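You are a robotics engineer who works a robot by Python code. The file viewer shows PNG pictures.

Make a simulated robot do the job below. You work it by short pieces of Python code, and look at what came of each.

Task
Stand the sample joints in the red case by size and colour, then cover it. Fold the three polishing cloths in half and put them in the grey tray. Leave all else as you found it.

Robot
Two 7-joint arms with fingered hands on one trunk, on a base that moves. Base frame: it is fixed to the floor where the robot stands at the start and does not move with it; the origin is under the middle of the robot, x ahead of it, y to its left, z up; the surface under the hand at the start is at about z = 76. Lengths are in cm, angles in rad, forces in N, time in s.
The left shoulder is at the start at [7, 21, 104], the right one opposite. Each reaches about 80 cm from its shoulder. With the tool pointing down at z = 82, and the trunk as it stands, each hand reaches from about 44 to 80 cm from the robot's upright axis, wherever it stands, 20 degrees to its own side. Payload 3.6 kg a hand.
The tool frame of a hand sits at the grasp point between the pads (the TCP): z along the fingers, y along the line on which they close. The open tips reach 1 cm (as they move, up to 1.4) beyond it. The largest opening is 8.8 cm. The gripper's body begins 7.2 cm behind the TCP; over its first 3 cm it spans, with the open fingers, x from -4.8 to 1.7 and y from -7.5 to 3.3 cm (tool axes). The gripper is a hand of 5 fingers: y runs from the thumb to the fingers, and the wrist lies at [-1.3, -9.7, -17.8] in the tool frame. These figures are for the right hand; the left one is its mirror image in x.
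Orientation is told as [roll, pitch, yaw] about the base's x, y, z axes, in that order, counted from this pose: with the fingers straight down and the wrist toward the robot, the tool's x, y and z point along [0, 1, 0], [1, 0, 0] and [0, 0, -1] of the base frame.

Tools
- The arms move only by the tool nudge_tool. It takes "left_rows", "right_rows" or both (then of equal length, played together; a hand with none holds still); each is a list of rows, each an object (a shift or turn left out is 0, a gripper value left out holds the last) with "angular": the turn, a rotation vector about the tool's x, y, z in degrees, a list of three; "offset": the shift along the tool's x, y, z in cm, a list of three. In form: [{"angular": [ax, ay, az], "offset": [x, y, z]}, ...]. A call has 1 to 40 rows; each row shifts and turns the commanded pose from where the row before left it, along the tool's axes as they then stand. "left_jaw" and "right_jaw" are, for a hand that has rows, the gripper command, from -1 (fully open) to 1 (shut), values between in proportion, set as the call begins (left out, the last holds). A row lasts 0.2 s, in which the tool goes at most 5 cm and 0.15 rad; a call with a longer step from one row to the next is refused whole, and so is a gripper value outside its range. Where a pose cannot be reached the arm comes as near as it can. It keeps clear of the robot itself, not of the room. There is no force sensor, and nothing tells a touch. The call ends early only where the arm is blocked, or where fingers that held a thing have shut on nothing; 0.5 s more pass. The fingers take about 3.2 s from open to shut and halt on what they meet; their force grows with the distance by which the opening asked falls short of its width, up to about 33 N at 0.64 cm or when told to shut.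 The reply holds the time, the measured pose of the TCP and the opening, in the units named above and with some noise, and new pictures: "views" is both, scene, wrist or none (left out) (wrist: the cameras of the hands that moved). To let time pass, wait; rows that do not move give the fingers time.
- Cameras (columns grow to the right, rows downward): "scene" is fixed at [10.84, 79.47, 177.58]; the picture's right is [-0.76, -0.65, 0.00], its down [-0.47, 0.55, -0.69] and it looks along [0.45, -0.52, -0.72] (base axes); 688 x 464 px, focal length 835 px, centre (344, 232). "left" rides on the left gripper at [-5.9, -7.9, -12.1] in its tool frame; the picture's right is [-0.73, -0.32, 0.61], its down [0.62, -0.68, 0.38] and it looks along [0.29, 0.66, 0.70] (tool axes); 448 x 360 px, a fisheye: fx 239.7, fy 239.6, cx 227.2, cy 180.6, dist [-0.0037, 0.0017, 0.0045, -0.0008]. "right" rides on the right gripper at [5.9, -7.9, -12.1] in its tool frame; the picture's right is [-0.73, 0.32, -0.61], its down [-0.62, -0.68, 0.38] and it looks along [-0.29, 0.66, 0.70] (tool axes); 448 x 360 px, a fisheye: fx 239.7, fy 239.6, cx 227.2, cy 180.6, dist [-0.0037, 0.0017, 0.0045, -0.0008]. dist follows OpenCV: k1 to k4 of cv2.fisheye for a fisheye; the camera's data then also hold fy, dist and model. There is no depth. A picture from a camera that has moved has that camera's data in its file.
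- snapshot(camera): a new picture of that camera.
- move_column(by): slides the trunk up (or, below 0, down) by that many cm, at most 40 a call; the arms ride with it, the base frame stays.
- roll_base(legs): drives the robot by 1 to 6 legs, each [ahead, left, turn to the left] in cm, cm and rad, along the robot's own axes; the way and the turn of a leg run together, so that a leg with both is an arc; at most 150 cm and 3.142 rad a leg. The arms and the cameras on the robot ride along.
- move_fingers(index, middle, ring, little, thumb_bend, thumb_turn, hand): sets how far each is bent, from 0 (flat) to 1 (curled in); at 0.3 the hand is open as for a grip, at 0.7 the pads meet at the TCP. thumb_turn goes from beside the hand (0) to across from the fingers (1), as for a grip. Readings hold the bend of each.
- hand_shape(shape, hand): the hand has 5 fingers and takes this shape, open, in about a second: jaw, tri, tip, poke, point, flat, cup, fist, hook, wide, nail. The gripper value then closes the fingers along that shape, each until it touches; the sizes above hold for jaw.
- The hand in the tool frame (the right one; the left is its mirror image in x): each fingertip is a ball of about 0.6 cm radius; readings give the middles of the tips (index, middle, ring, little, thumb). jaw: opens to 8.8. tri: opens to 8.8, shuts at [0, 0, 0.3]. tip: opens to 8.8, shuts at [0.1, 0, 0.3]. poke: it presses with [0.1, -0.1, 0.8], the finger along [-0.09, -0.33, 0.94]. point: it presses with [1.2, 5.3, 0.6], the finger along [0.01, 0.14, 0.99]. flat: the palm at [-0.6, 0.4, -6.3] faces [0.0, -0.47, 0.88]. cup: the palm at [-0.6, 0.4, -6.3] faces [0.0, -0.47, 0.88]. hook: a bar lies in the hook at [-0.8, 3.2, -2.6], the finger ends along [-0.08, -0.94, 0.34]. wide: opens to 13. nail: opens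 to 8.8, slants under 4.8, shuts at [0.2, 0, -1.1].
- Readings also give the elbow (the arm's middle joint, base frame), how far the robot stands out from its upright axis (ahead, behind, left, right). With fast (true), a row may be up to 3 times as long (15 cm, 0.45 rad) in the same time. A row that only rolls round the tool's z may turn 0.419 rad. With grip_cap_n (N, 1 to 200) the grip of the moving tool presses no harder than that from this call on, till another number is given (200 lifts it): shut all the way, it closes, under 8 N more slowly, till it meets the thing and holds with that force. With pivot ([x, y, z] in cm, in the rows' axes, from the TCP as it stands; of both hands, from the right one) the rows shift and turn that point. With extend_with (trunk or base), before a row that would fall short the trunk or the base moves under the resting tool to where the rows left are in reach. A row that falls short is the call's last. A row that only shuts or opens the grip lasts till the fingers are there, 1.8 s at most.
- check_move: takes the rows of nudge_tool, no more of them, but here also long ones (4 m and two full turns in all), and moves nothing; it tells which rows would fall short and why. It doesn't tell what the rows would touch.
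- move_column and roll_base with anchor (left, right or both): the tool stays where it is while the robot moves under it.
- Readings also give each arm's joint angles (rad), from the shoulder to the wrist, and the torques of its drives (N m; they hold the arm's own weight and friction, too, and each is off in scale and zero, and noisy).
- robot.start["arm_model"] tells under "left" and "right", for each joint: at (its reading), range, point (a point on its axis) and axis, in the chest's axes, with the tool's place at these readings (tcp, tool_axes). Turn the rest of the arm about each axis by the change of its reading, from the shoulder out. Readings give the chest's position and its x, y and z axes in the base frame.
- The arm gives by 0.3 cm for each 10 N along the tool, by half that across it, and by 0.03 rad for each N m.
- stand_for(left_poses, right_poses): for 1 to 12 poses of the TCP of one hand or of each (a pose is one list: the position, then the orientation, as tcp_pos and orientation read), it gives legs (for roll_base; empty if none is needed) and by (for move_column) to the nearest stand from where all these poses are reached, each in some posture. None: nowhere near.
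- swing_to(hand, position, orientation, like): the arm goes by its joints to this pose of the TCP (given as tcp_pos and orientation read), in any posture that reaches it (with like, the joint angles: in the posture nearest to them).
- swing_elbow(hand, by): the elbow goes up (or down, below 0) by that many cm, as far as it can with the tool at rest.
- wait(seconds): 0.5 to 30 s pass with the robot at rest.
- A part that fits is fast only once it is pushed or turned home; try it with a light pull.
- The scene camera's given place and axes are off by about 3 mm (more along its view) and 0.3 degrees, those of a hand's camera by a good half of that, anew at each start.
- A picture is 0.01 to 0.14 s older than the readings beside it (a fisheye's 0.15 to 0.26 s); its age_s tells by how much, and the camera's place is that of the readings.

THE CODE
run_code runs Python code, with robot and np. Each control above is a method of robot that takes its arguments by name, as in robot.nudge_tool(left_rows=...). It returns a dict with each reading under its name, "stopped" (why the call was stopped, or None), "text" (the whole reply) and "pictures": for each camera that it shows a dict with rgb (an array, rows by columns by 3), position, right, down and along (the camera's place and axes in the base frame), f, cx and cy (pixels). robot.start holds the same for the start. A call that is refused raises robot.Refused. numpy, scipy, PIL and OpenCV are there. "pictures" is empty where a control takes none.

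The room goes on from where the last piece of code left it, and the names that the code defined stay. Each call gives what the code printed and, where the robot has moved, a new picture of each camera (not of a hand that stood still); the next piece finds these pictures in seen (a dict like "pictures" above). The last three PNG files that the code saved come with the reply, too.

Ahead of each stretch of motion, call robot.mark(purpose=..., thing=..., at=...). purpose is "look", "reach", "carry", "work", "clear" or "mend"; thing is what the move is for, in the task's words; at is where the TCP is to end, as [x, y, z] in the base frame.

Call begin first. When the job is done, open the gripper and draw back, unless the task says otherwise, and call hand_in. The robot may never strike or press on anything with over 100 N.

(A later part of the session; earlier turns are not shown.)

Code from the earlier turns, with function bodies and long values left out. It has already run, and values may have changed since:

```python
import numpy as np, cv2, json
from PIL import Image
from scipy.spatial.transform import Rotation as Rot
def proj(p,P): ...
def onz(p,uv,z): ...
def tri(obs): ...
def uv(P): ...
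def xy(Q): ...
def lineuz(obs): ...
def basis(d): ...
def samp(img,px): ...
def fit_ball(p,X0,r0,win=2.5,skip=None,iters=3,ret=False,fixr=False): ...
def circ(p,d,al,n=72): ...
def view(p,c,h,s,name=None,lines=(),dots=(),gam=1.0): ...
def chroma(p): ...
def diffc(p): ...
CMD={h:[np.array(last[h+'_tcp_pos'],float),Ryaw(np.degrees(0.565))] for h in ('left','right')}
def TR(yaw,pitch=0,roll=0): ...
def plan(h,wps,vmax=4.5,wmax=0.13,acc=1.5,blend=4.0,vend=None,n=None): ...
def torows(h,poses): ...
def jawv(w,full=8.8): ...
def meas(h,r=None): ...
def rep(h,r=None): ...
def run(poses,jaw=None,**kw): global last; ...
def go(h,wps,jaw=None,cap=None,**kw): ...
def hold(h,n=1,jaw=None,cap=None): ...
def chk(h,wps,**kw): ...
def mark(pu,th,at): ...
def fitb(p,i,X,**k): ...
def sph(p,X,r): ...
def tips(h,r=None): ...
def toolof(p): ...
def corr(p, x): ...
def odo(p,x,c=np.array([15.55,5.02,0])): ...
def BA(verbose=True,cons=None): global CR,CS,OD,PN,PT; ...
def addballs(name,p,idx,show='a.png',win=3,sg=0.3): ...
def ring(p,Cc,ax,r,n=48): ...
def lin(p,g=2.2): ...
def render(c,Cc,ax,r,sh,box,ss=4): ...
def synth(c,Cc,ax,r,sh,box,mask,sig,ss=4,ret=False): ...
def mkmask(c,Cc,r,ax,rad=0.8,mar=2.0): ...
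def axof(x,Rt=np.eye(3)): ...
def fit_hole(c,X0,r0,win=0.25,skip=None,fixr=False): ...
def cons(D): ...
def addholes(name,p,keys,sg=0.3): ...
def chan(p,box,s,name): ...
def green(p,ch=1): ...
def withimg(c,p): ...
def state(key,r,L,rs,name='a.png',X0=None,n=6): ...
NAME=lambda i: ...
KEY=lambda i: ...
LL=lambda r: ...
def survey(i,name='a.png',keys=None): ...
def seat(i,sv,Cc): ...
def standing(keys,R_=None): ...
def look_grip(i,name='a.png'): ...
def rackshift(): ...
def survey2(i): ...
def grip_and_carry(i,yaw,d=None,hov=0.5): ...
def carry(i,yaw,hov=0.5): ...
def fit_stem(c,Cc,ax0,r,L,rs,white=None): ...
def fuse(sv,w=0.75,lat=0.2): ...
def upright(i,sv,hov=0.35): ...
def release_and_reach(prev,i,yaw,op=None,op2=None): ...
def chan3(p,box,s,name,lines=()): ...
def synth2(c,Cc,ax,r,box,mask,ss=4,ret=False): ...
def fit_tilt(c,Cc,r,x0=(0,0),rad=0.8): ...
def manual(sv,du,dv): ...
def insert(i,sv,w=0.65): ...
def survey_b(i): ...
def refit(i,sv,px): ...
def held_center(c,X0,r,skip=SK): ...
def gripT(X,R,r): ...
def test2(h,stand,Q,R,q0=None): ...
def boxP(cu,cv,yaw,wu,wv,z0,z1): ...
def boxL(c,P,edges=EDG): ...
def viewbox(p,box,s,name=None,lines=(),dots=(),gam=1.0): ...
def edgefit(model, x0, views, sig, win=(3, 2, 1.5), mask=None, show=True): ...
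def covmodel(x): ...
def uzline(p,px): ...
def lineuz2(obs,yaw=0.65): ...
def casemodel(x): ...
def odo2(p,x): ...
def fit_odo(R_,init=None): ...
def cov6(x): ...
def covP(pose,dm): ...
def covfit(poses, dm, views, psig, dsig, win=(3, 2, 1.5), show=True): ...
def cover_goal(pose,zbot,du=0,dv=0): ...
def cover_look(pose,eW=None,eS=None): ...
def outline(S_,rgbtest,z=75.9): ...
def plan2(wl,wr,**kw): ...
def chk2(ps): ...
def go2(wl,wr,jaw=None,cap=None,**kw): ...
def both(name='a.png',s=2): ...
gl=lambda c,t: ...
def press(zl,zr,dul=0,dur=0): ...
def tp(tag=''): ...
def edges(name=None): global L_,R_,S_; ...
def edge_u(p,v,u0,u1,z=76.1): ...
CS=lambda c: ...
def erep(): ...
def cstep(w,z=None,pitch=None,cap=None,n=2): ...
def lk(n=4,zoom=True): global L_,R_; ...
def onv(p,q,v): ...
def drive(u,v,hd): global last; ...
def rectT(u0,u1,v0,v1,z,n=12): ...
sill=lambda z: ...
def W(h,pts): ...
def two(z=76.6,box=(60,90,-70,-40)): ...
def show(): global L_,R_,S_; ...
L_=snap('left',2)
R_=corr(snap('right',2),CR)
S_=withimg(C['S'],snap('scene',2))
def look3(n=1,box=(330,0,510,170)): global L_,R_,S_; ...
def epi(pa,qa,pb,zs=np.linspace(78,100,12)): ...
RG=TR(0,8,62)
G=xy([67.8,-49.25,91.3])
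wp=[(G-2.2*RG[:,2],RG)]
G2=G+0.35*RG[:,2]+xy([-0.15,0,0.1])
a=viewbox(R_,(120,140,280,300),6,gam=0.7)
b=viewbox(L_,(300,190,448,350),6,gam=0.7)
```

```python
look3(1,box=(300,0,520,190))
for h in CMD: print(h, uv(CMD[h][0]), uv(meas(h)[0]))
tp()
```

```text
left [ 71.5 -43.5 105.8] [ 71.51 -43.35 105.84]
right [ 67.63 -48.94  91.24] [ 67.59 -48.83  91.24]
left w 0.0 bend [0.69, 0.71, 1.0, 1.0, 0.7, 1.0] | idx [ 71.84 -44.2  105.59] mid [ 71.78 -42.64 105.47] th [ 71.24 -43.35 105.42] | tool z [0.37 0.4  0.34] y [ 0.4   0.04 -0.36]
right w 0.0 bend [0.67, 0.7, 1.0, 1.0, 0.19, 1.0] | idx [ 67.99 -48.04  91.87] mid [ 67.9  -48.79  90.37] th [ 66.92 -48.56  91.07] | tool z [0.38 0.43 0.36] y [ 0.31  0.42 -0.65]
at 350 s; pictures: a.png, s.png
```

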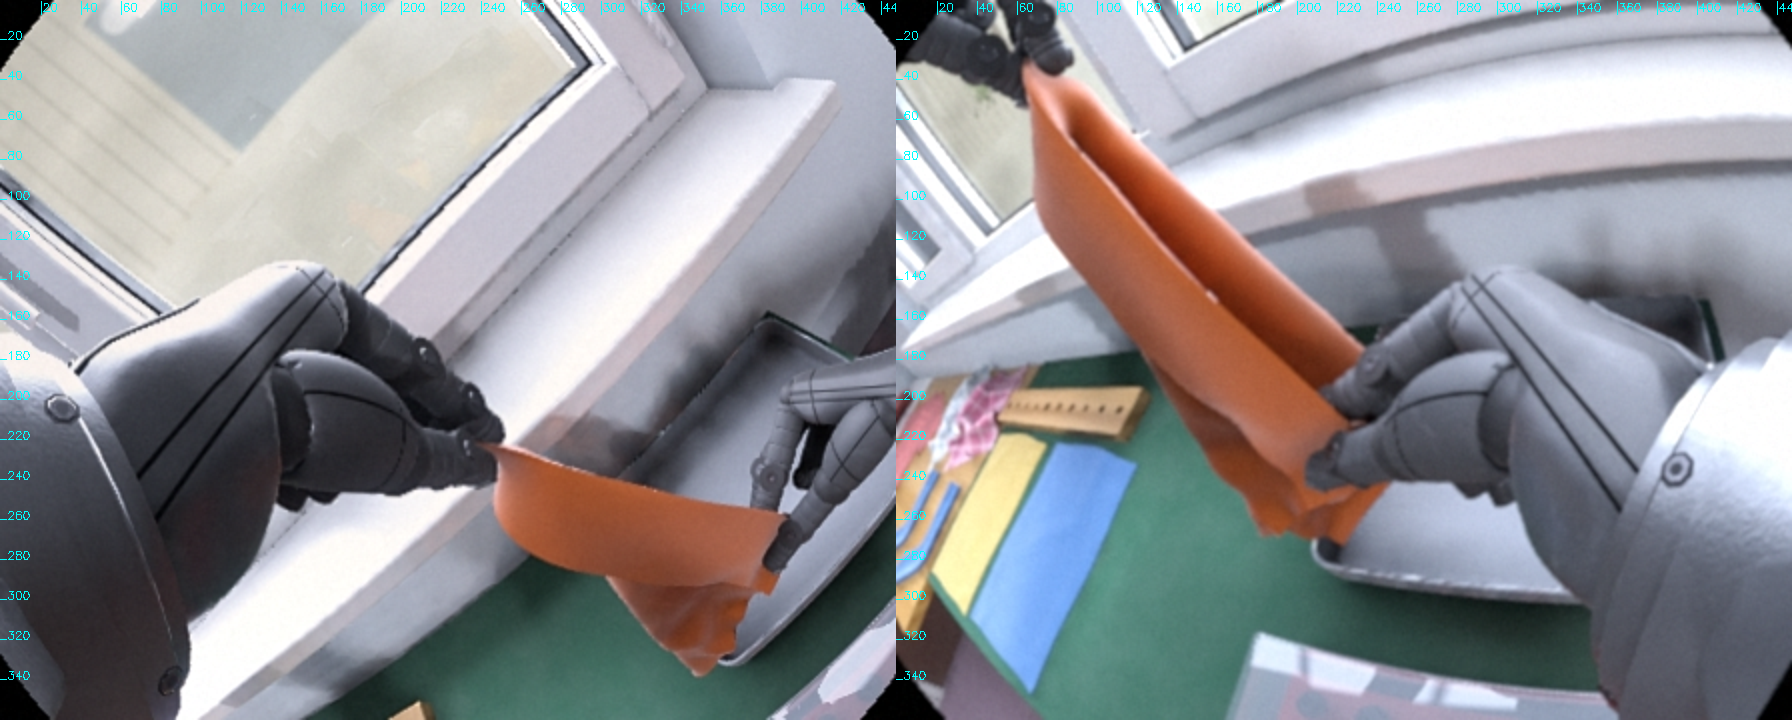

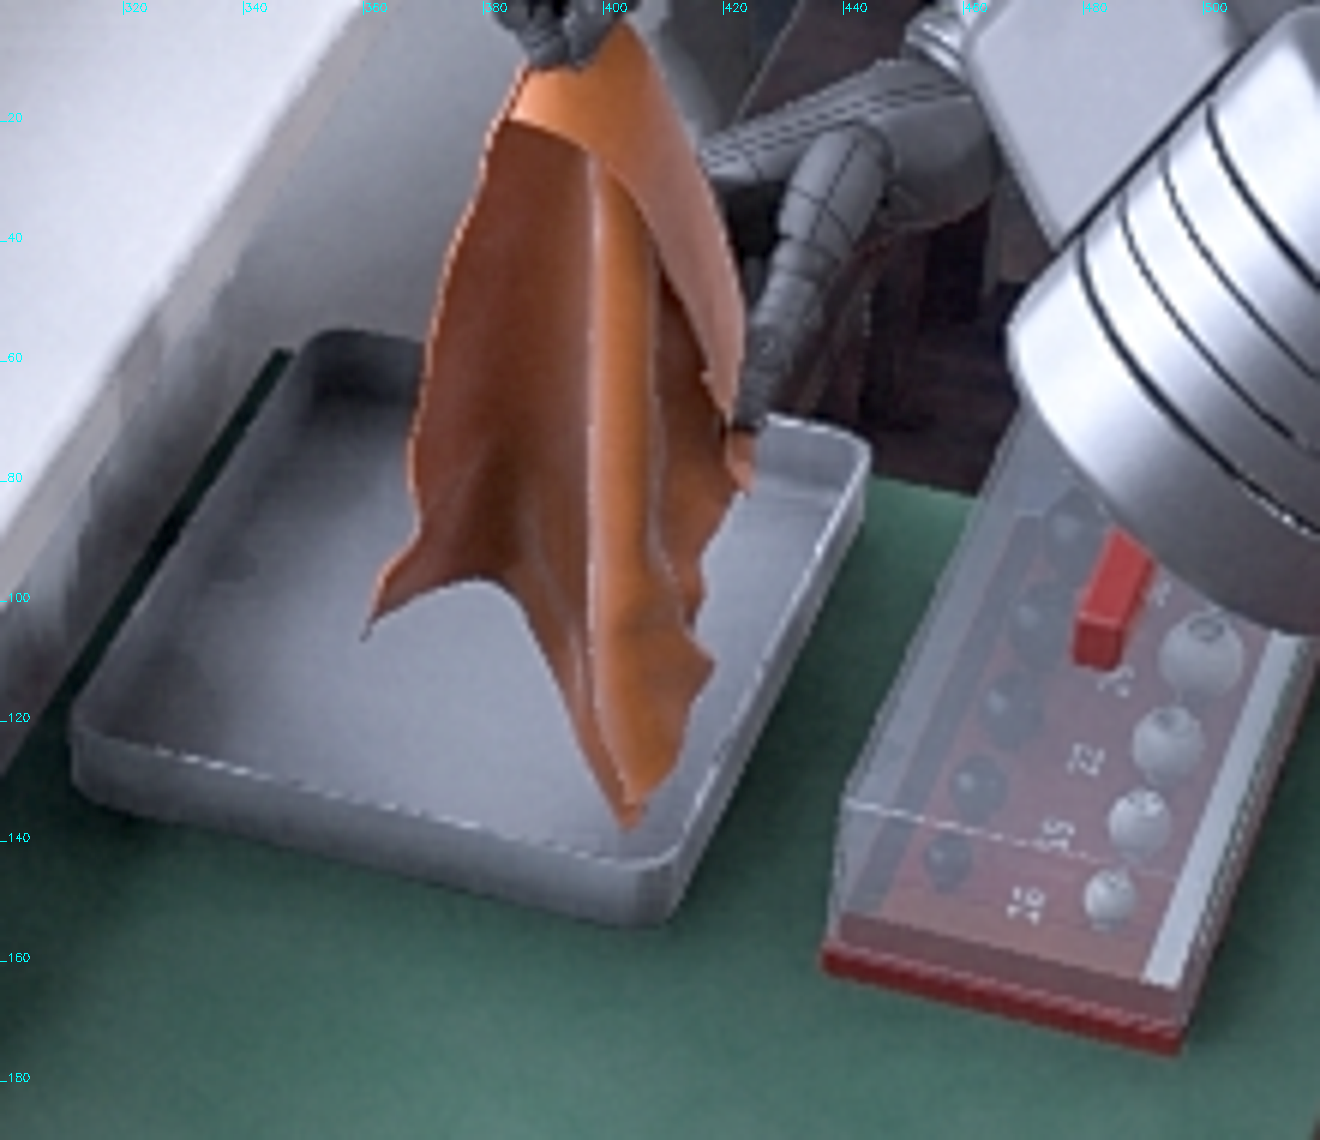

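```python
from scipy.spatial.transform import Slerp
def smooth(N): 
    t=np.arange(1,N+1)/N; return t*t*(3-2*t)
L0=uv(CMD['left'][0]); R0=uv(CMD['right'][0])
L1=np.array([59.5,-21.6,99.5]); R1=np.array([59.5,-37.4,99.5])
c0=(L0+R0)/2; c1=(L1+R1)/2; cm=np.array([68.5,-33,103.5])
d0=R0-L0; d1=R1-L1
sl={'left':Slerp([0,1],Rot.from_matrix(np.array([CMD['left'][1],TR(-10,-8)]))),'right':Slerp([0,1],Rot.from_matrix(np.array([CMD['right'][1],TR(10,-8)])))}
N=16; ps={'left':[],'right':[]}
for s in smooth(N):
    c=(1-s)**2*c0+2*s*(1-s)*cm+s*s*c1
    d=(1-s)*d0+s*d1; d=d/np.linalg.norm(d)*((1-s)*np.linalg.norm(d0)+s*np.linalg.norm(d1)-2.4*s*(1-s))
    ps['left'].append((xy(c-d/2),sl['left'](s).as_matrix())); ps['right'].append((xy(c+d/2),sl['right'](s).as_matrix()))
    print(np.round(c-d/2,1),np.round(c+d/2,1),round(np.linalg.norm(d),2))
rows=torows('right',ps['right']); print(max(np.linalg.norm(r['angular']) for r in rows), max(np.linalg.norm(r['offset']) for r in rows))
chk2(ps)
# whole lay for reach
VL,VR=-21.6,-37.4
lay=[(59.5,96.5,-8,2),(66,89.5,-8,4),(74,81.5,-8,3),(80,78.3,-8,1)]
sv={h:list(CMD[h]) for h in CMD}
for h in CMD: CMD[h]=list(ps[h][-1])
p2=plan2(W('left',lay),W('right',lay))
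for h in CMD: CMD[h]=sv[h]
chk2({h:ps[h]+p2[h] for h in ps})
PS_spread=ps
```

```text
[ 71.5 -43.1 105.9] [ 67.6 -48.7  91.4] 15.99
[ 71.4 -42.1 106. ] [ 67.6 -48.1  91.8] 15.91
[ 71.1 -40.5 106.3] [ 67.5 -47.2  92.4] 15.8
[ 70.8 -38.5 106.5] [ 67.3 -46.1  93.2] 15.67
[ 70.3 -36.3 106.6] [ 67.  -45.   94.1] 15.54
[ 69.6 -33.8 106.5] [ 66.6 -43.8  95.1] 15.43
[ 68.7 -31.4 106.1] [ 66.  -42.7  96. ] 15.35
[ 67.7 -29.2 105.5] [ 65.4 -41.7  97. ] 15.31
[ 66.4 -27.2 104.7] [ 64.6 -40.7  97.8] 15.31
[ 65.1 -25.5 103.8] [ 63.7 -39.9  98.5] 15.35
[ 63.7 -24.2 102.8] [ 62.7 -39.1  99. ] 15.42
[ 62.4 -23.2 101.8] [ 61.8 -38.5  99.3] 15.52
[ 61.3 -22.5 100.9] [ 60.9 -38.   99.5] 15.62
[ 60.3 -22.  100.1] [ 60.2 -37.7  99.5] 15.71
[ 59.7 -21.7  99.7] [ 59.7 -37.5  99.5] 15.78
[ 59.5 -21.6  99.5] [ 59.5 -37.4  99.5] 15.8
6.018033014262724 1.563134637802146
every row is in reach
left fingertips at the last pose, as now bent (base frame): [[63.8, -0.5, 99.1], [63.1, 1.0, 99.1], [61.7, 2.1, 104.9], [61.3, 3.0, 105.3], [62.9, 0.1, 99.0]]
right fingertips at the last pose, as now bent (base frame): [[68.4, -13.7, 99.1], [69.4, -15.0, 99.1], [68.6, -17.1, 104.9], [69.0, -18.0, 105.3], [68.2, -15.1, 99.0]]
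every row is in reach
left fingertips at the last pose, as now bent (base frame): [[83.1, 6.5, 78.0], [82.4, 8.0, 77.9], [81.0, 9.1, 83.7], [80.6, 10.0, 84.2], [82.2, 7.1, 77.8]]
right fingertips at the last pose, as now bent (base frame): [[87.7, -6.7, 78.0], [88.7, -8.0, 77.9], [87.9, -10.1, 83.7], [88.3, -11.0, 84.1], [87.5, -8.1, 77.8]]
at 350 s; pictures: scene
```

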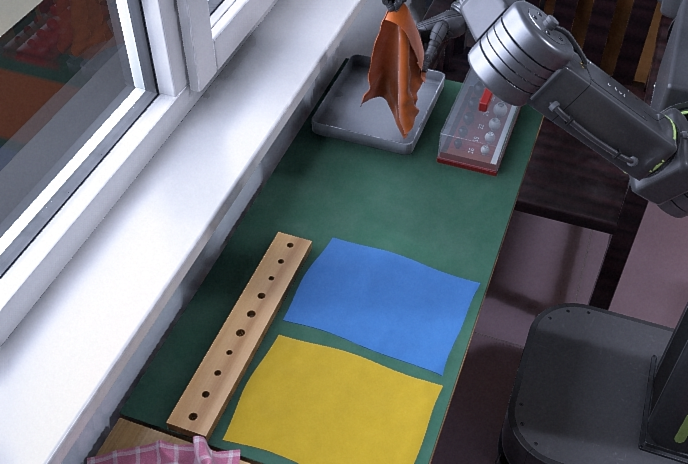

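```python
mark('mend','orange polishing cloth',PS_spread['left'][-1][0])
run(PS_spread,views='both'); show()
viewbox(S_,(330,0,560,260),4,'s.png',gam=0.8)
tp()
```

```text
left t 354.0 stop None uv [ 59.49 -21.41  99.51] err [-0.01  0.19  0.01] rot err [-0.1  -0.1   0.01] w 0.0 chest z 103.89
   tips [[-0.78, 0.4, 0.37], [0.75, 0.04, 0.4], [2.05, -0.43, -5.48], [3.09, -0.53, -5.96], [-0.05, -0.36, 0.34]] q [2.372, 1.194, -1.967, 2.367, -1.792, 1.185, -2.077] tau [6.97, -3.89, 4.35, -2.59, -0.42, -0.3, 0.0]
right t 354.0 stop None uv [ 59.44 -37.24  99.52] err [-0.06  0.16  0.02] rot err [ 0.01 -0.35 -0.12] w 0.0 chest z 103.89
   tips [[0.97, 0.31, 0.38], [-0.7, 0.42, 0.43], [-2.09, -0.42, -5.51], [-3.12, -0.46, -5.98], [-0.1, -0.65, 0.36]] q [2.349, 0.278, -1.88, 2.077, -1.763, 1.192, -1.429] tau [7.46, 1.82, 3.94, -4.86, -0.75, 0.1, 0.01]
left w 0.0 bend [0.69, 0.71, 1.0, 1.0, 0.7, 1.0] | idx [ 59.79 -22.25  99.2 ] mid [ 59.71 -20.69  99.12] th [ 59.17 -21.4   99.12] | tool z [0.37 0.4  0.34] y [ 0.4   0.04 -0.36]
right w 0.0 bend [0.67, 0.69, 1.0, 1.0, 0.23, 1.0] | idx [ 59.63 -36.23  99.19] mid [ 60.03 -37.85  99.16] th [ 58.87 -37.45  99.07] | tool z [0.38 0.43 0.36] y [ 0.31  0.42 -0.65]
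at 354 s; pictures: scene, right, left, a.png, s.png
```

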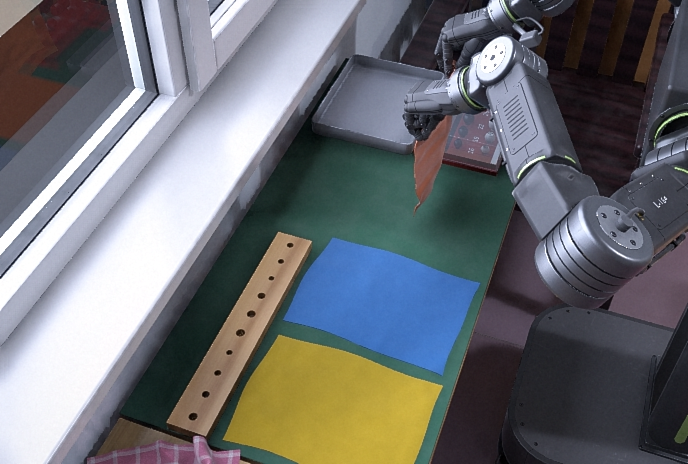

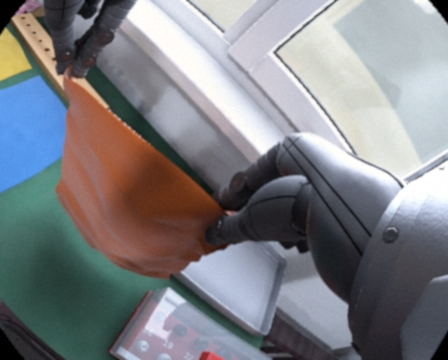

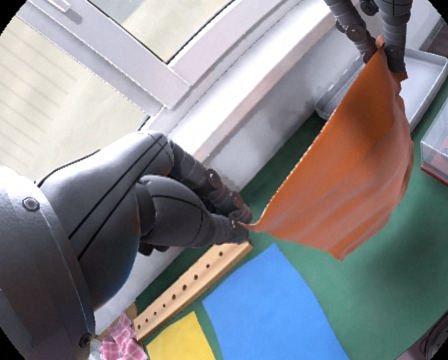

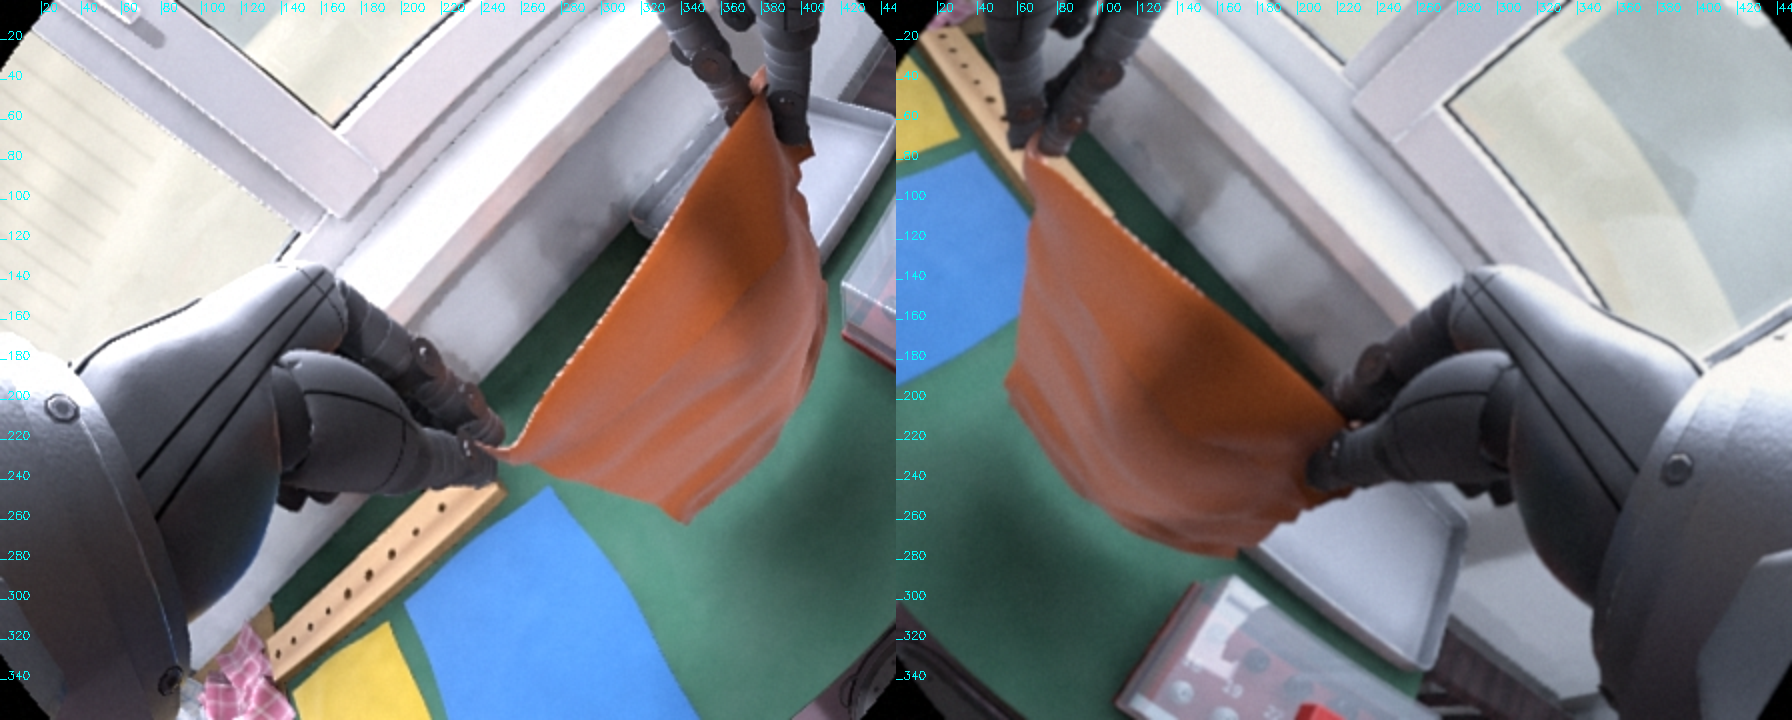

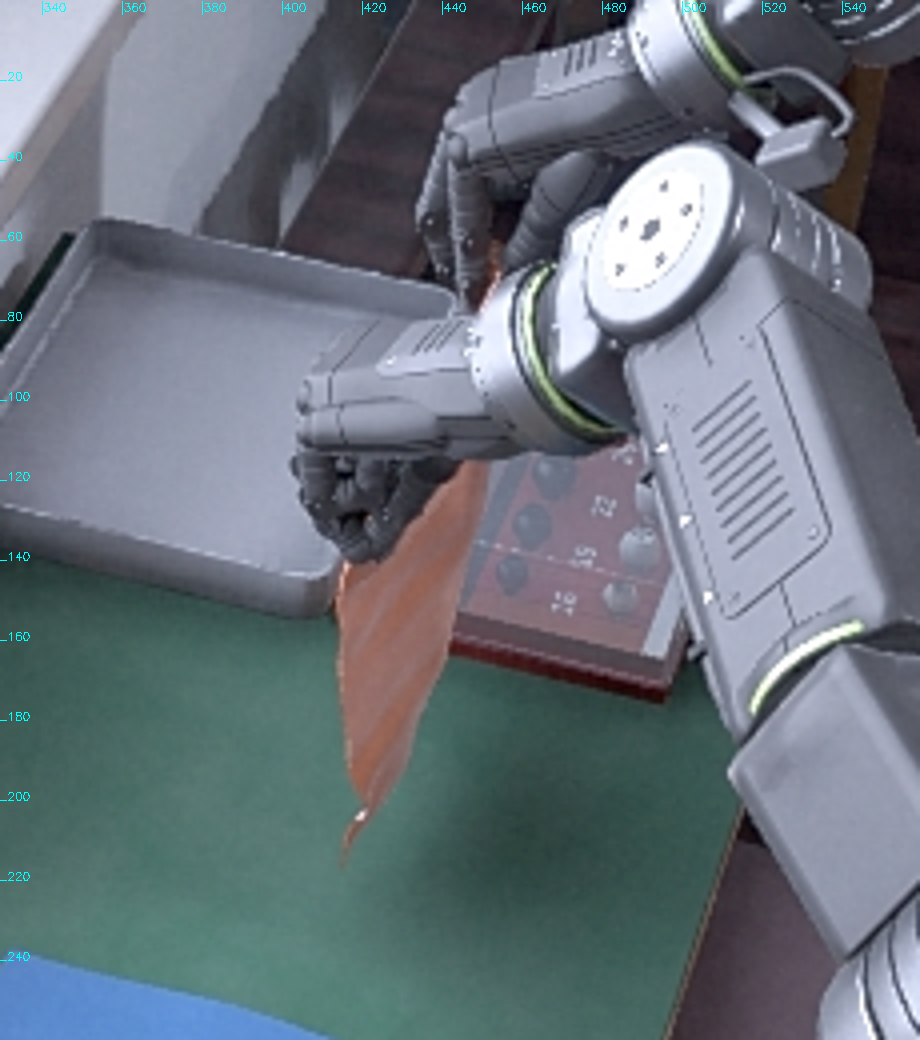

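```python
a=viewbox(L_,(220,20,430,280),4,gam=0.8); b=viewbox(R_,(40,50,250,310),4,gam=0.8)
Image.fromarray(np.hstack([a,b])).save('b.png')
```

```text
at 354 s; pictures: b.png
```

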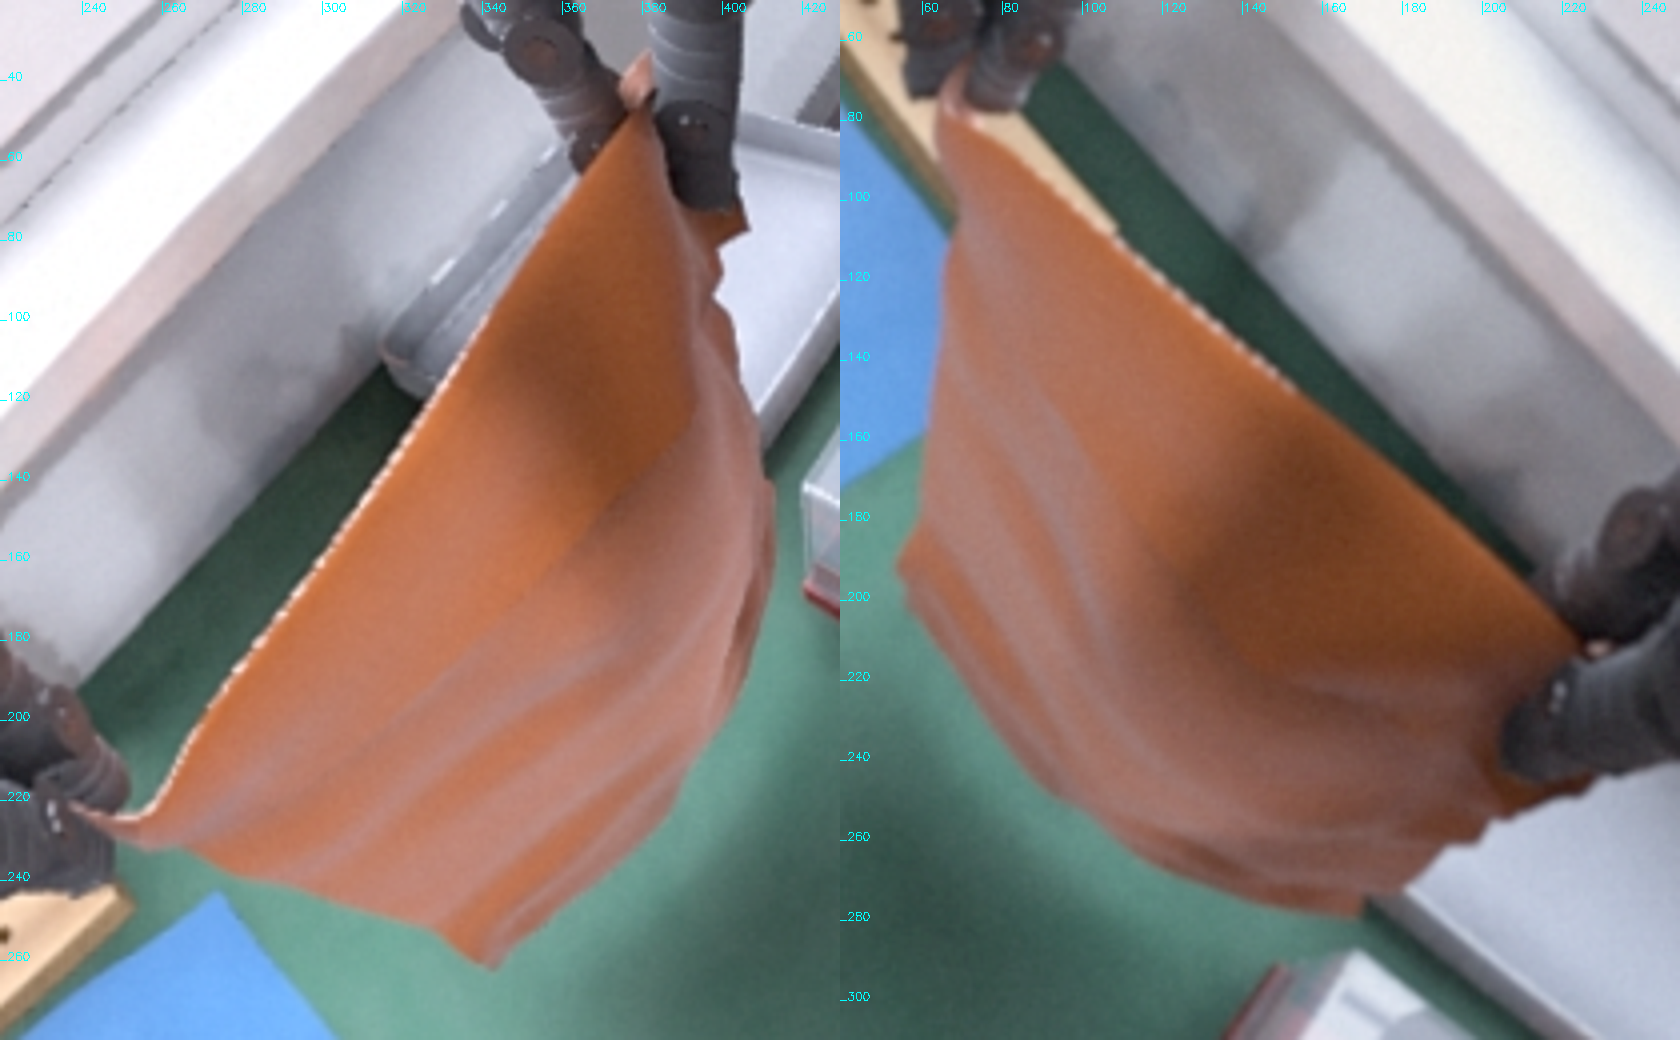

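```python
def T(*a):
    r=tri(list(a)); P=r[0] if isinstance(r,tuple) else r
    print(np.round(uv(P),2), r[1:] if isinstance(r,tuple) else '')
T((L_,(342,262)),(R_,(54.5,192)))
T((L_,(342,262)),(S_,(415,216)))
T((R_,(54.5,192)),(S_,(415,216)))
T((L_,(258,224)),(R_,(70,80)))
def onu(p,px,u):
    a=uv(p['position']); b=uv(onz(p,px,60.)) ; t=(u-a[0])/(b[0]-a[0]); return a+t*(b-a)
def orthoU(p,u,v0,v1,z0,z1,s=30):
    H=int((z1-z0)*s); Wd=int((v1-v0)*s)
    Z,V=np.meshgrid(z1-(np.arange(H)+.5)/s,v1-(np.arange(Wd)+.5)/s,indexing='ij')
    px=proj(p,xy(np.stack([np.full_like(Z,u),V,Z],-1))).astype(np.float32)
    b=cv2.remap(p['rgb'],px[...,0],px[...,1],cv2.INTER_CUBIC).copy()
    for z in np.arange(np.ceil(z0/2)*2,z1,2):
        r=int((z1-z)*s); cv2.putText(b,'%g'%z,(2,r+4),0,0.4,(255,255,0),1)
        for y in np.arange(np.ceil(v0/2)*2,v1,2): cv2.circle(b,(int((v1-y)*s),r),1,(255,255,0),-1)
    for y in np.arange(np.ceil(v0/2)*2,v1,2): cv2.putText(b,'%g'%y,(int((v1-y)*s)-12,12),0,0.4,(255,255,0),1)
    return b
Image.fromarray(np.hstack([orthoU(L_,59.2,-43,-17,74,103),orthoU(R_,59.2,-43,-17,74,103)])).save('c.png')
```

```text
[ 59.71 -23.72  81.4 ] ([array([-1. , -1.3]), array([-1.2,  1. ])],)
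[ 60.13 -23.63  79.85] ([array([-0.3, -0.5]), array([0.4, 0.3])],)
[ 60.24 -23.34  80.24] ([array([-0.7,  0.5]), array([-0.6, -0.4])],)
[ 59.74 -22.17  97.92] ([array([-0. , -0.1]), array([-0.1,  0. ])],)
at 354 s; pictures: c.png
```

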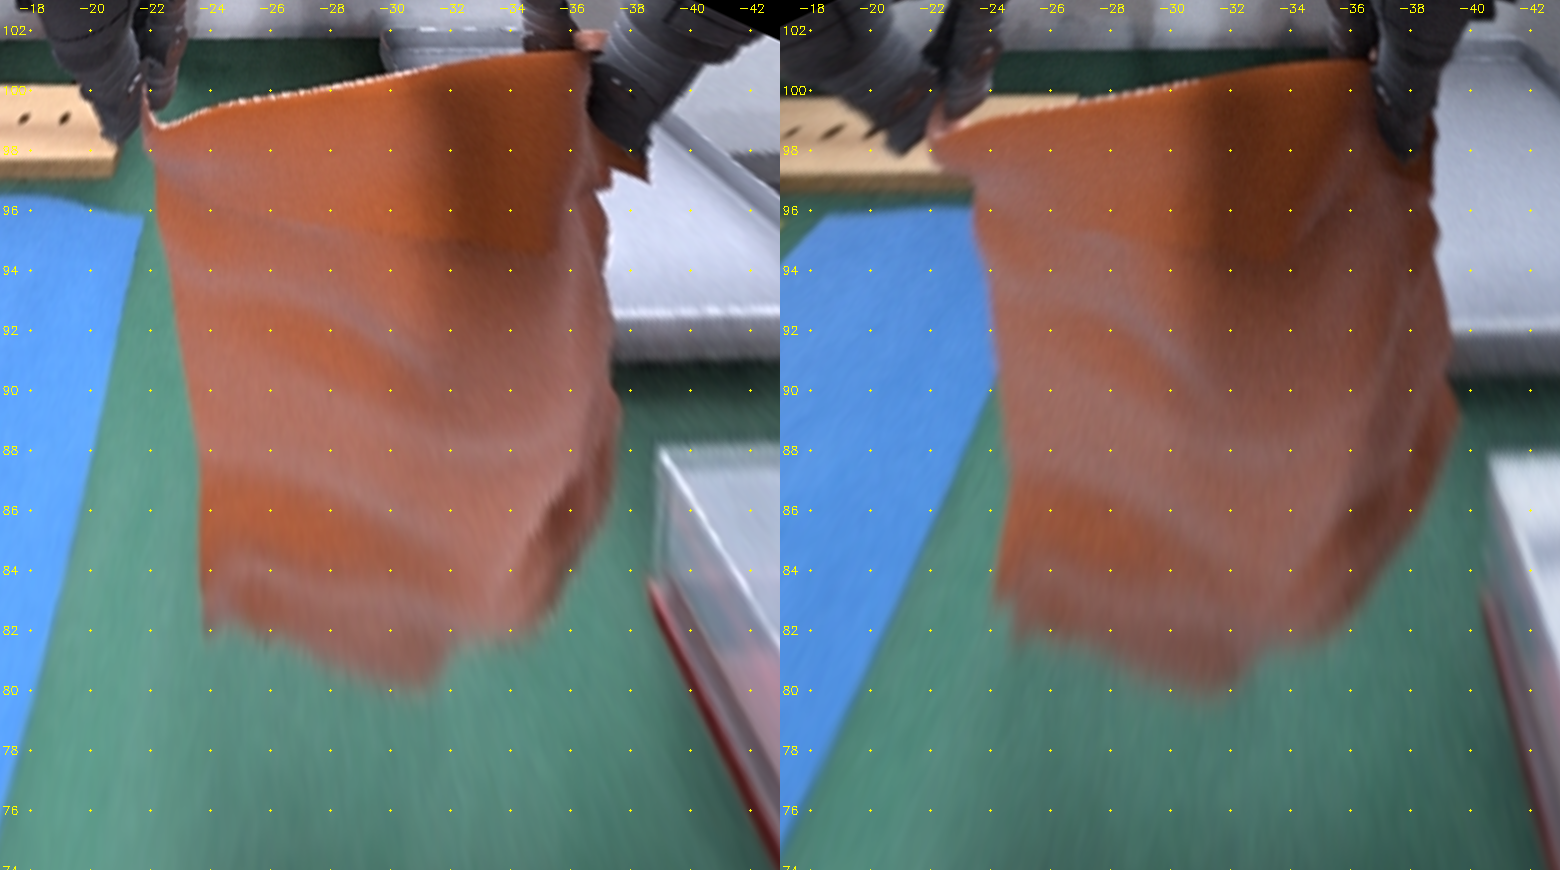

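```python
look3(1,box=(380,40,500,240))
a=viewbox(L_,(220,20,430,280),4,gam=0.8); b=viewbox(R_,(40,50,250,310),4,gam=0.8)
def enh(a): 
    g=cv2.cvtColor(a,cv2.COLOR_RGB2LAB); g[...,0]=cv2.createCLAHE(4,(4,4)).apply(g[...,0]); return cv2.cvtColor(g,cv2.COLOR_LAB2RGB)
Image.fromarray(np.hstack([enh(a),enh(b)])).save('b.png')
Image.fromarray(np.hstack([enh(orthoU(L_,59.2,-43,-17,74,103)),enh(orthoU(R_,59.2,-43,-17,74,103))])).save('c.png')
```

```text
at 354 s; pictures: s.png, b.png, c.png
```

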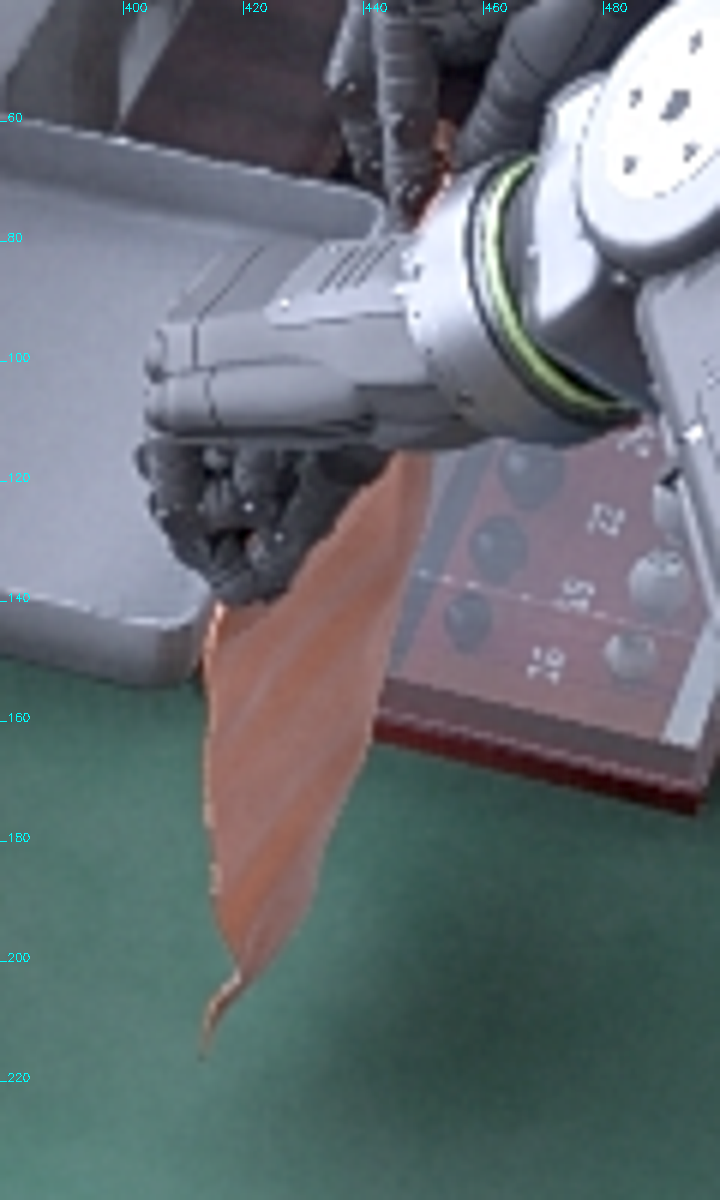

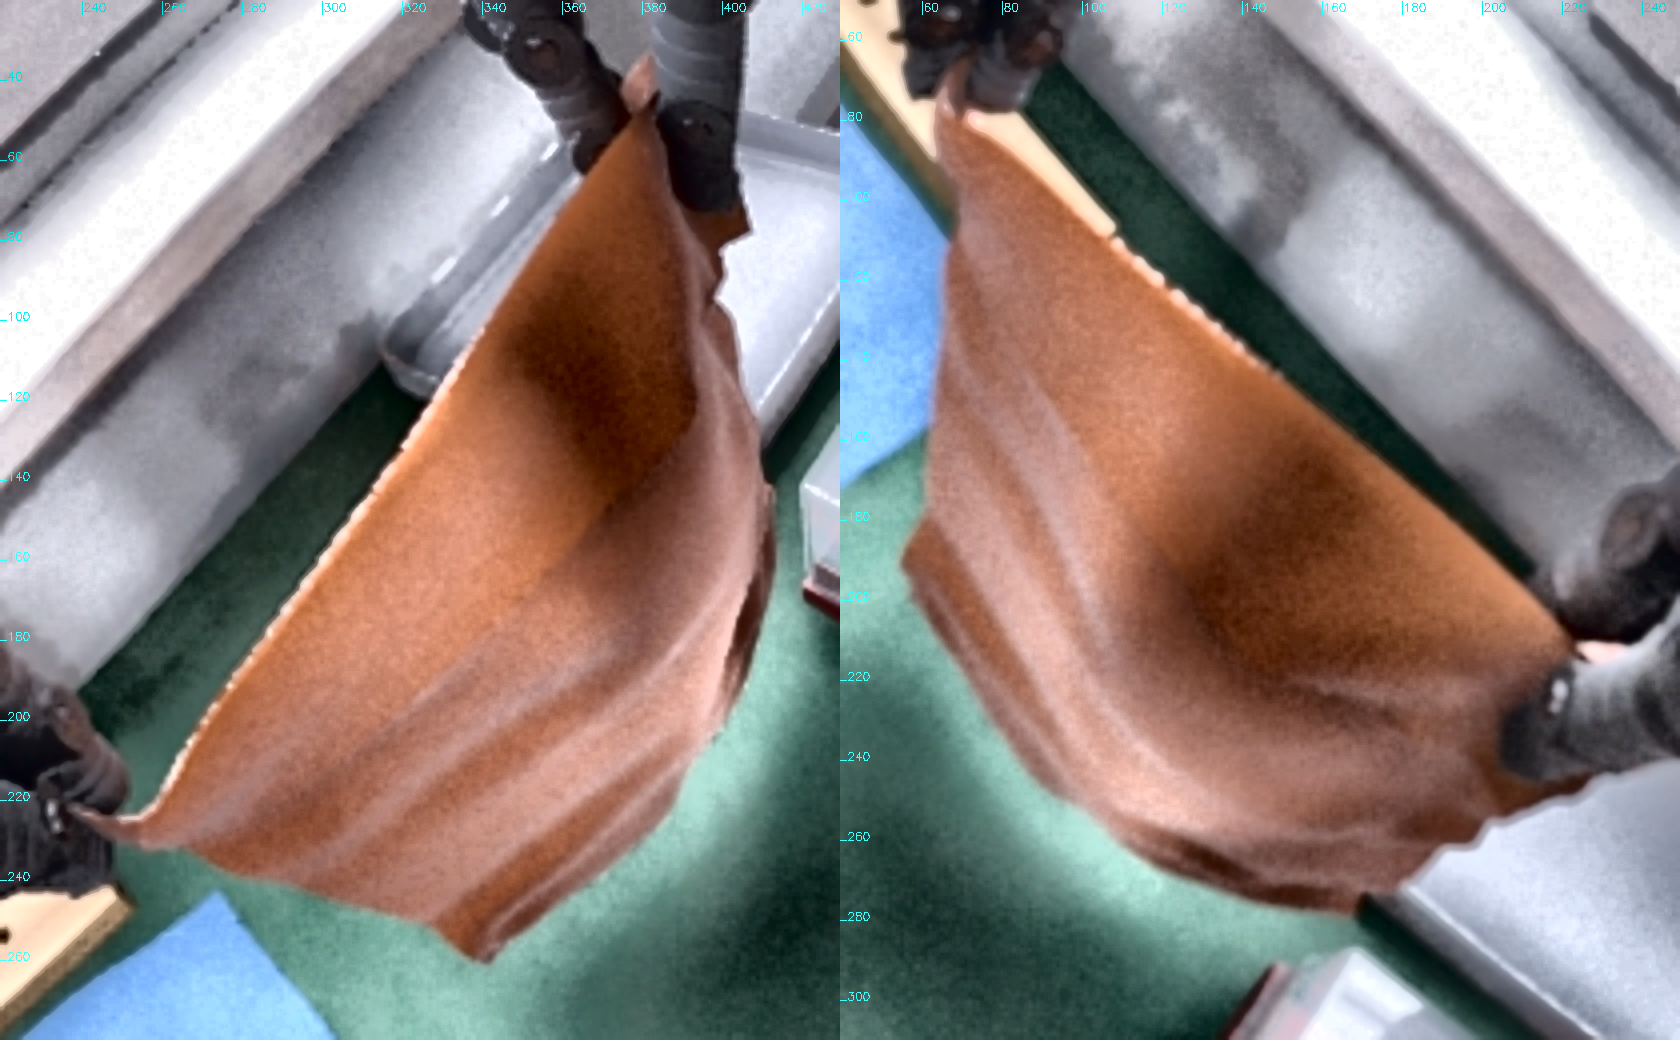

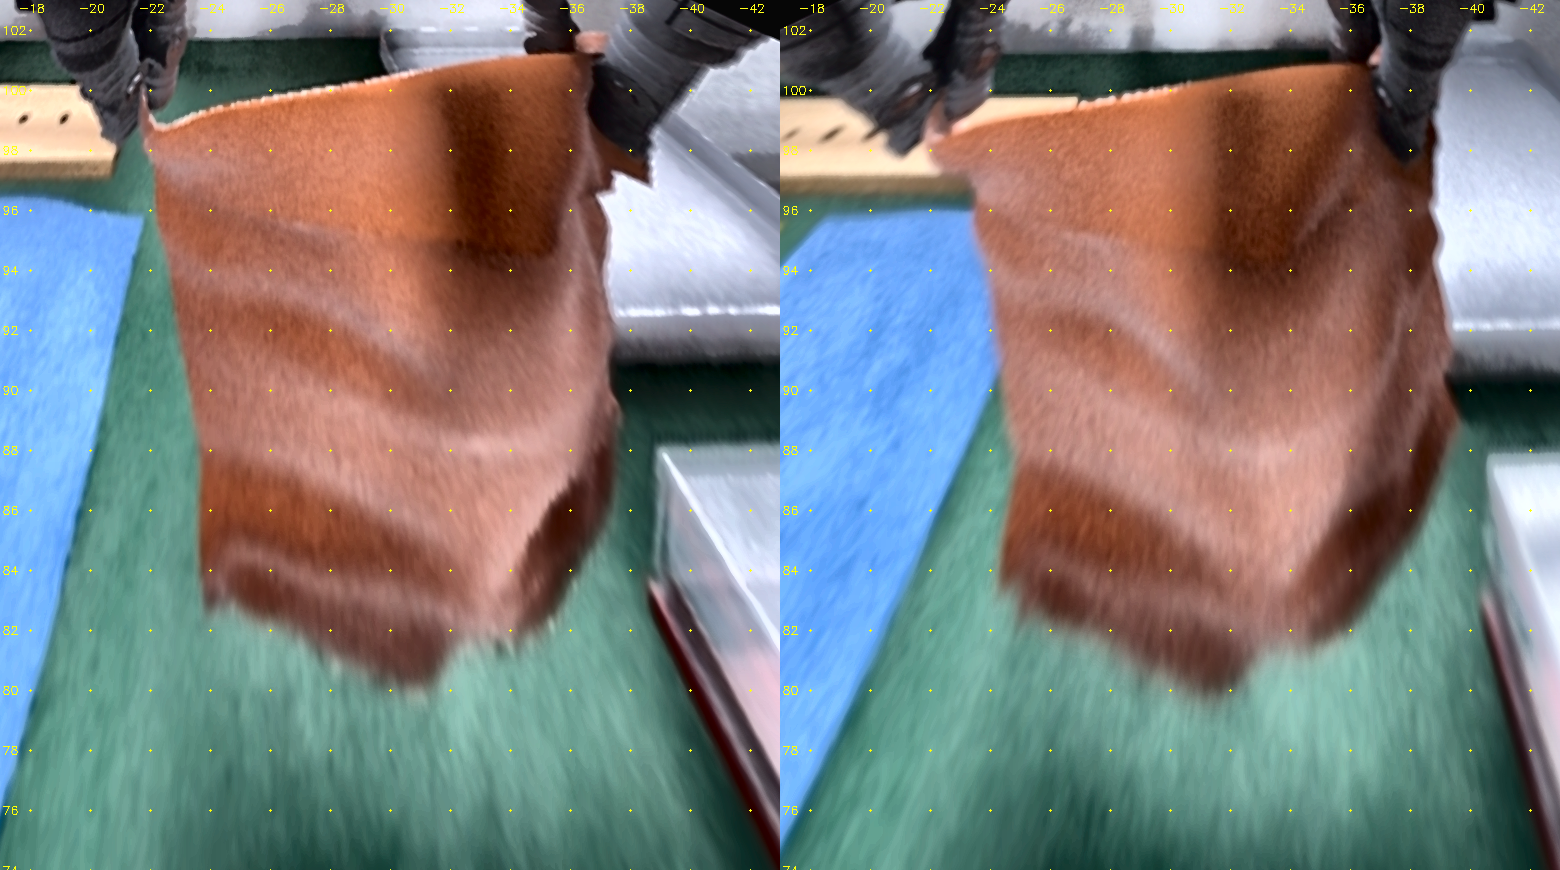

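```python
for pl in [(411,143),(409,170),(404,190),(398,205),(388,213),(385,228),(370,240),(406,78),(399,95)]:
    for pr in [(170,278),(181,271),(190,262),(200,257),(150,278),(130,271),(110,260),(95,250),(227,244)]:
        X,res=tri([(L_,pl),(R_,pr)])
        if np.abs(res).max()<2.0: print(pl,pr,np.round(uv(X),1),res[0],np.round(proj(S_,X),0))
def msk(p):
    c=p['rgb'].astype(float); return ((c[...,0]-c[...,2]>18)&(c[...,0]-c[...,1]>18))|(c.max(-1)<0)
# visual hull
U,V,Z=np.meshgrid(np.arange(54,68,.25),np.arange(-44,-19,.25),np.arange(76,101,.25),indexing='ij')
P=xy(np.stack([U,V,Z],-1)); ok=np.ones(U.shape,bool)
for p in (L_,R_):
    px=proj(p,P).round().astype(int); m=msk(p); H,Wd=m.shape
    ins=(px[...,0]>=0)&(px[...,0]<Wd)&(px[...,1]>=0)&(px[...,1]<H)
    ok&=ins&m[px[...,1].clip(0,H-1),px[...,0].clip(0,Wd-1)]
px=proj(S_,P).round().astype(int); c=S_['rgb'].astype(float); g=(c[...,1]-c[...,0]>10)
ok&=~g[px[...,1].clip(0,463),px[...,0].clip(0,687)]
ims=[]
for z in (78,79,80,81,82,84,86,88,90):
    k=int((z-76)/.25); im=(ok[::-1,::-1,k]*255).astype(np.uint8); im=cv2.resize(im,None,fx=5,fy=5,interpolation=0); im=np.dstack([im]*3)
    cv2.putText(im,'z%g'%z,(5,15),0,0.5,(255,255,0),1)
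    for u in range(56,68,2):
        for v in range(-42,-19,2): cv2.circle(im,(int((-19-v)*20),int((68-u)*20)),1,(255,0,0) if (u!=60 or v!=-30) else (0,255,0),-1 if (u!=60 or v!=-30) else 3)
    ims.append(im)
Image.fromarray(np.vstack([np.hstack(ims[i*3:i*3+3]) for i in range(3)])).save('c.png')
```

```text
(411, 143) (170, 278) [ 63.6 -42.5  80.5] [-0.1 -0.1] [429. 139.]
(409, 170) (150, 278) [ 64.3 -41.8  73.5] [-0.7 -0.8] [421. 170.]
(404, 190) (130, 271) [ 63.1 -38.7  72.8] [-0.8 -0.9] [422. 185.]
(404, 190) (110, 260) [ 58.4 -34.5  84.5] [1.5 1.3] [446. 157.]
(398, 205) (110, 260) [ 60.9 -34.9  76.6] [-0.4 -0.4] [429. 186.]
(398, 205) (95, 250) [ 57.8 -32.6  84.8] [1.  0.9] [447. 163.]
(388, 213) (110, 260) [ 65.  -35.5  65.7] [0.3 0.3] [405. 221.]
(388, 213) (95, 250) [ 59.9 -32.4  79.2] [1.9 1.6] [432. 185.]
(385, 228) (95, 250) [ 62.4 -32.2  70.1] [-1.  -1.2] [414. 219.]
(370, 240) (95, 250) [ 72.6 -31.6  40.6] [-0.2 -0.2] [358. 308.]
(399, 95) (200, 257) [ 61.8 -40.1  92.4] [1.5 1.3] [440.  96.]
at 354 s; pictures: c.png
```

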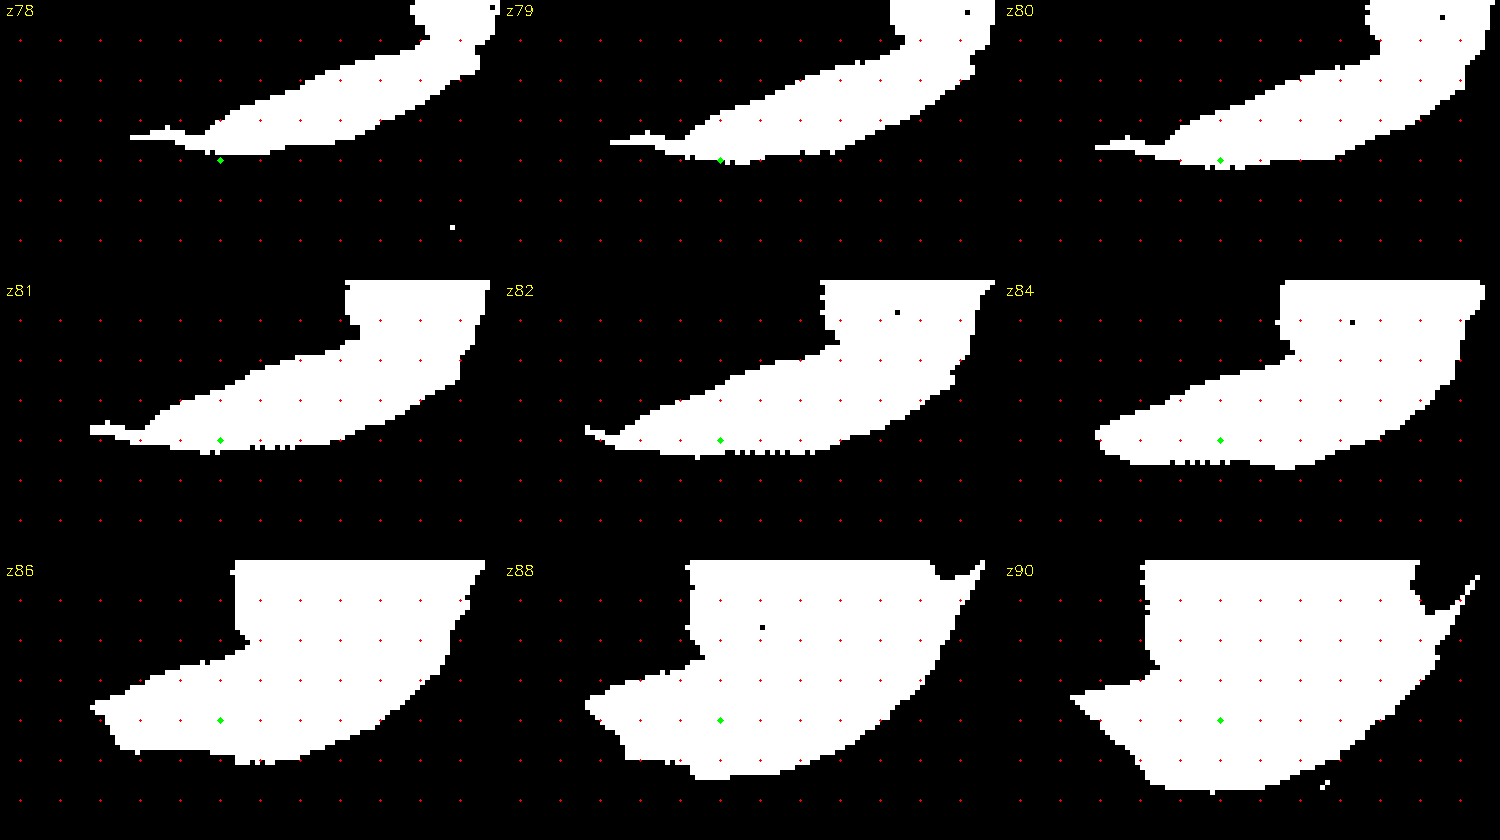

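```python
VL,VR=-19.6,-35.2
wl=W('left',[(59.8,96.6,-8,2.0),(66,93.3,-8,3,0),(73,85.3,-8,3,-0.4),(77.3,80.3,-10,2,-0.7),(80.6,78.2,-12,1,-0.8)])
wr=W('right',[(59.6,96.6,-8,2.0),(65.6,93.3,-8,3,0),(72.4,85.3,-8,3,-0.4),(76.6,80.3,-10,2,-0.7),(79.8,78.2,-12,1,-0.8)])
ps=plan2(wl,wr,vmax=2.6,acc=0.9)
print(len(ps['left']),[round(float(np.linalg.norm(a[0]-b[0])),1) for a,b in zip(ps['left'],ps['right'])])
r=robot.check_move(left_rows=torows('left',ps['left']),right_rows=torows('right',ps['right']))['text']; print(r[:30])
if r.startswith('every row'):
    mark('mend','orange polishing cloth',wl[-1][0])
    run(ps,views='both'); show()
    viewbox(S_,(280,60,520,280),4,'s.png',gam=0.8)
```

```text
15 [15.8, 15.7, 15.6, 15.6, 15.6, 15.6, 15.6, 15.6, 15.6, 15.6, 15.6, 15.6, 15.6, 15.6, 15.6]
every row is in reach
left fin
left t 357.7 stop None uv [ 80.52 -20.31  78.17] err [-0.08  0.09 -0.03] rot err [-0.03  0.19  0.2 ] w 0.0 chest z 103.93
   tips [[-0.78, 0.4, 0.37], [0.75, 0.04, 0.4], [2.05, -0.43, -5.48], [3.09, -0.53, -5.96], [-0.05, -0.36, 0.34]] q [1.696, 0.775, -2.082, 1.571, -2.351, 0.562, -1.944] tau [13.59, 0.0, 5.55, -1.34, -0.35, -0.26, 0.09]
right t 357.7 stop None uv [ 79.79 -35.92  78.23] err [-0.01  0.08  0.03] rot err [-0.34  0.03  0.14] w 0.0 chest z 103.93
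   tips [[0.97, 0.31, 0.38], [-0.7, 0.42, 0.43], [-2.09, -0.42, -5.51], [-3.12, -0.46, -5.98], [-0.1, -0.65, 0.36]] q [1.689, 0.073, -2.098, 1.311, -2.302, 0.833, -1.569] tau [12.38, -0.44, 5.12, -2.88, -0.55, -0.01, 0.01]
at 358 s; pictures: scene, right, left, a.png, s.png
```

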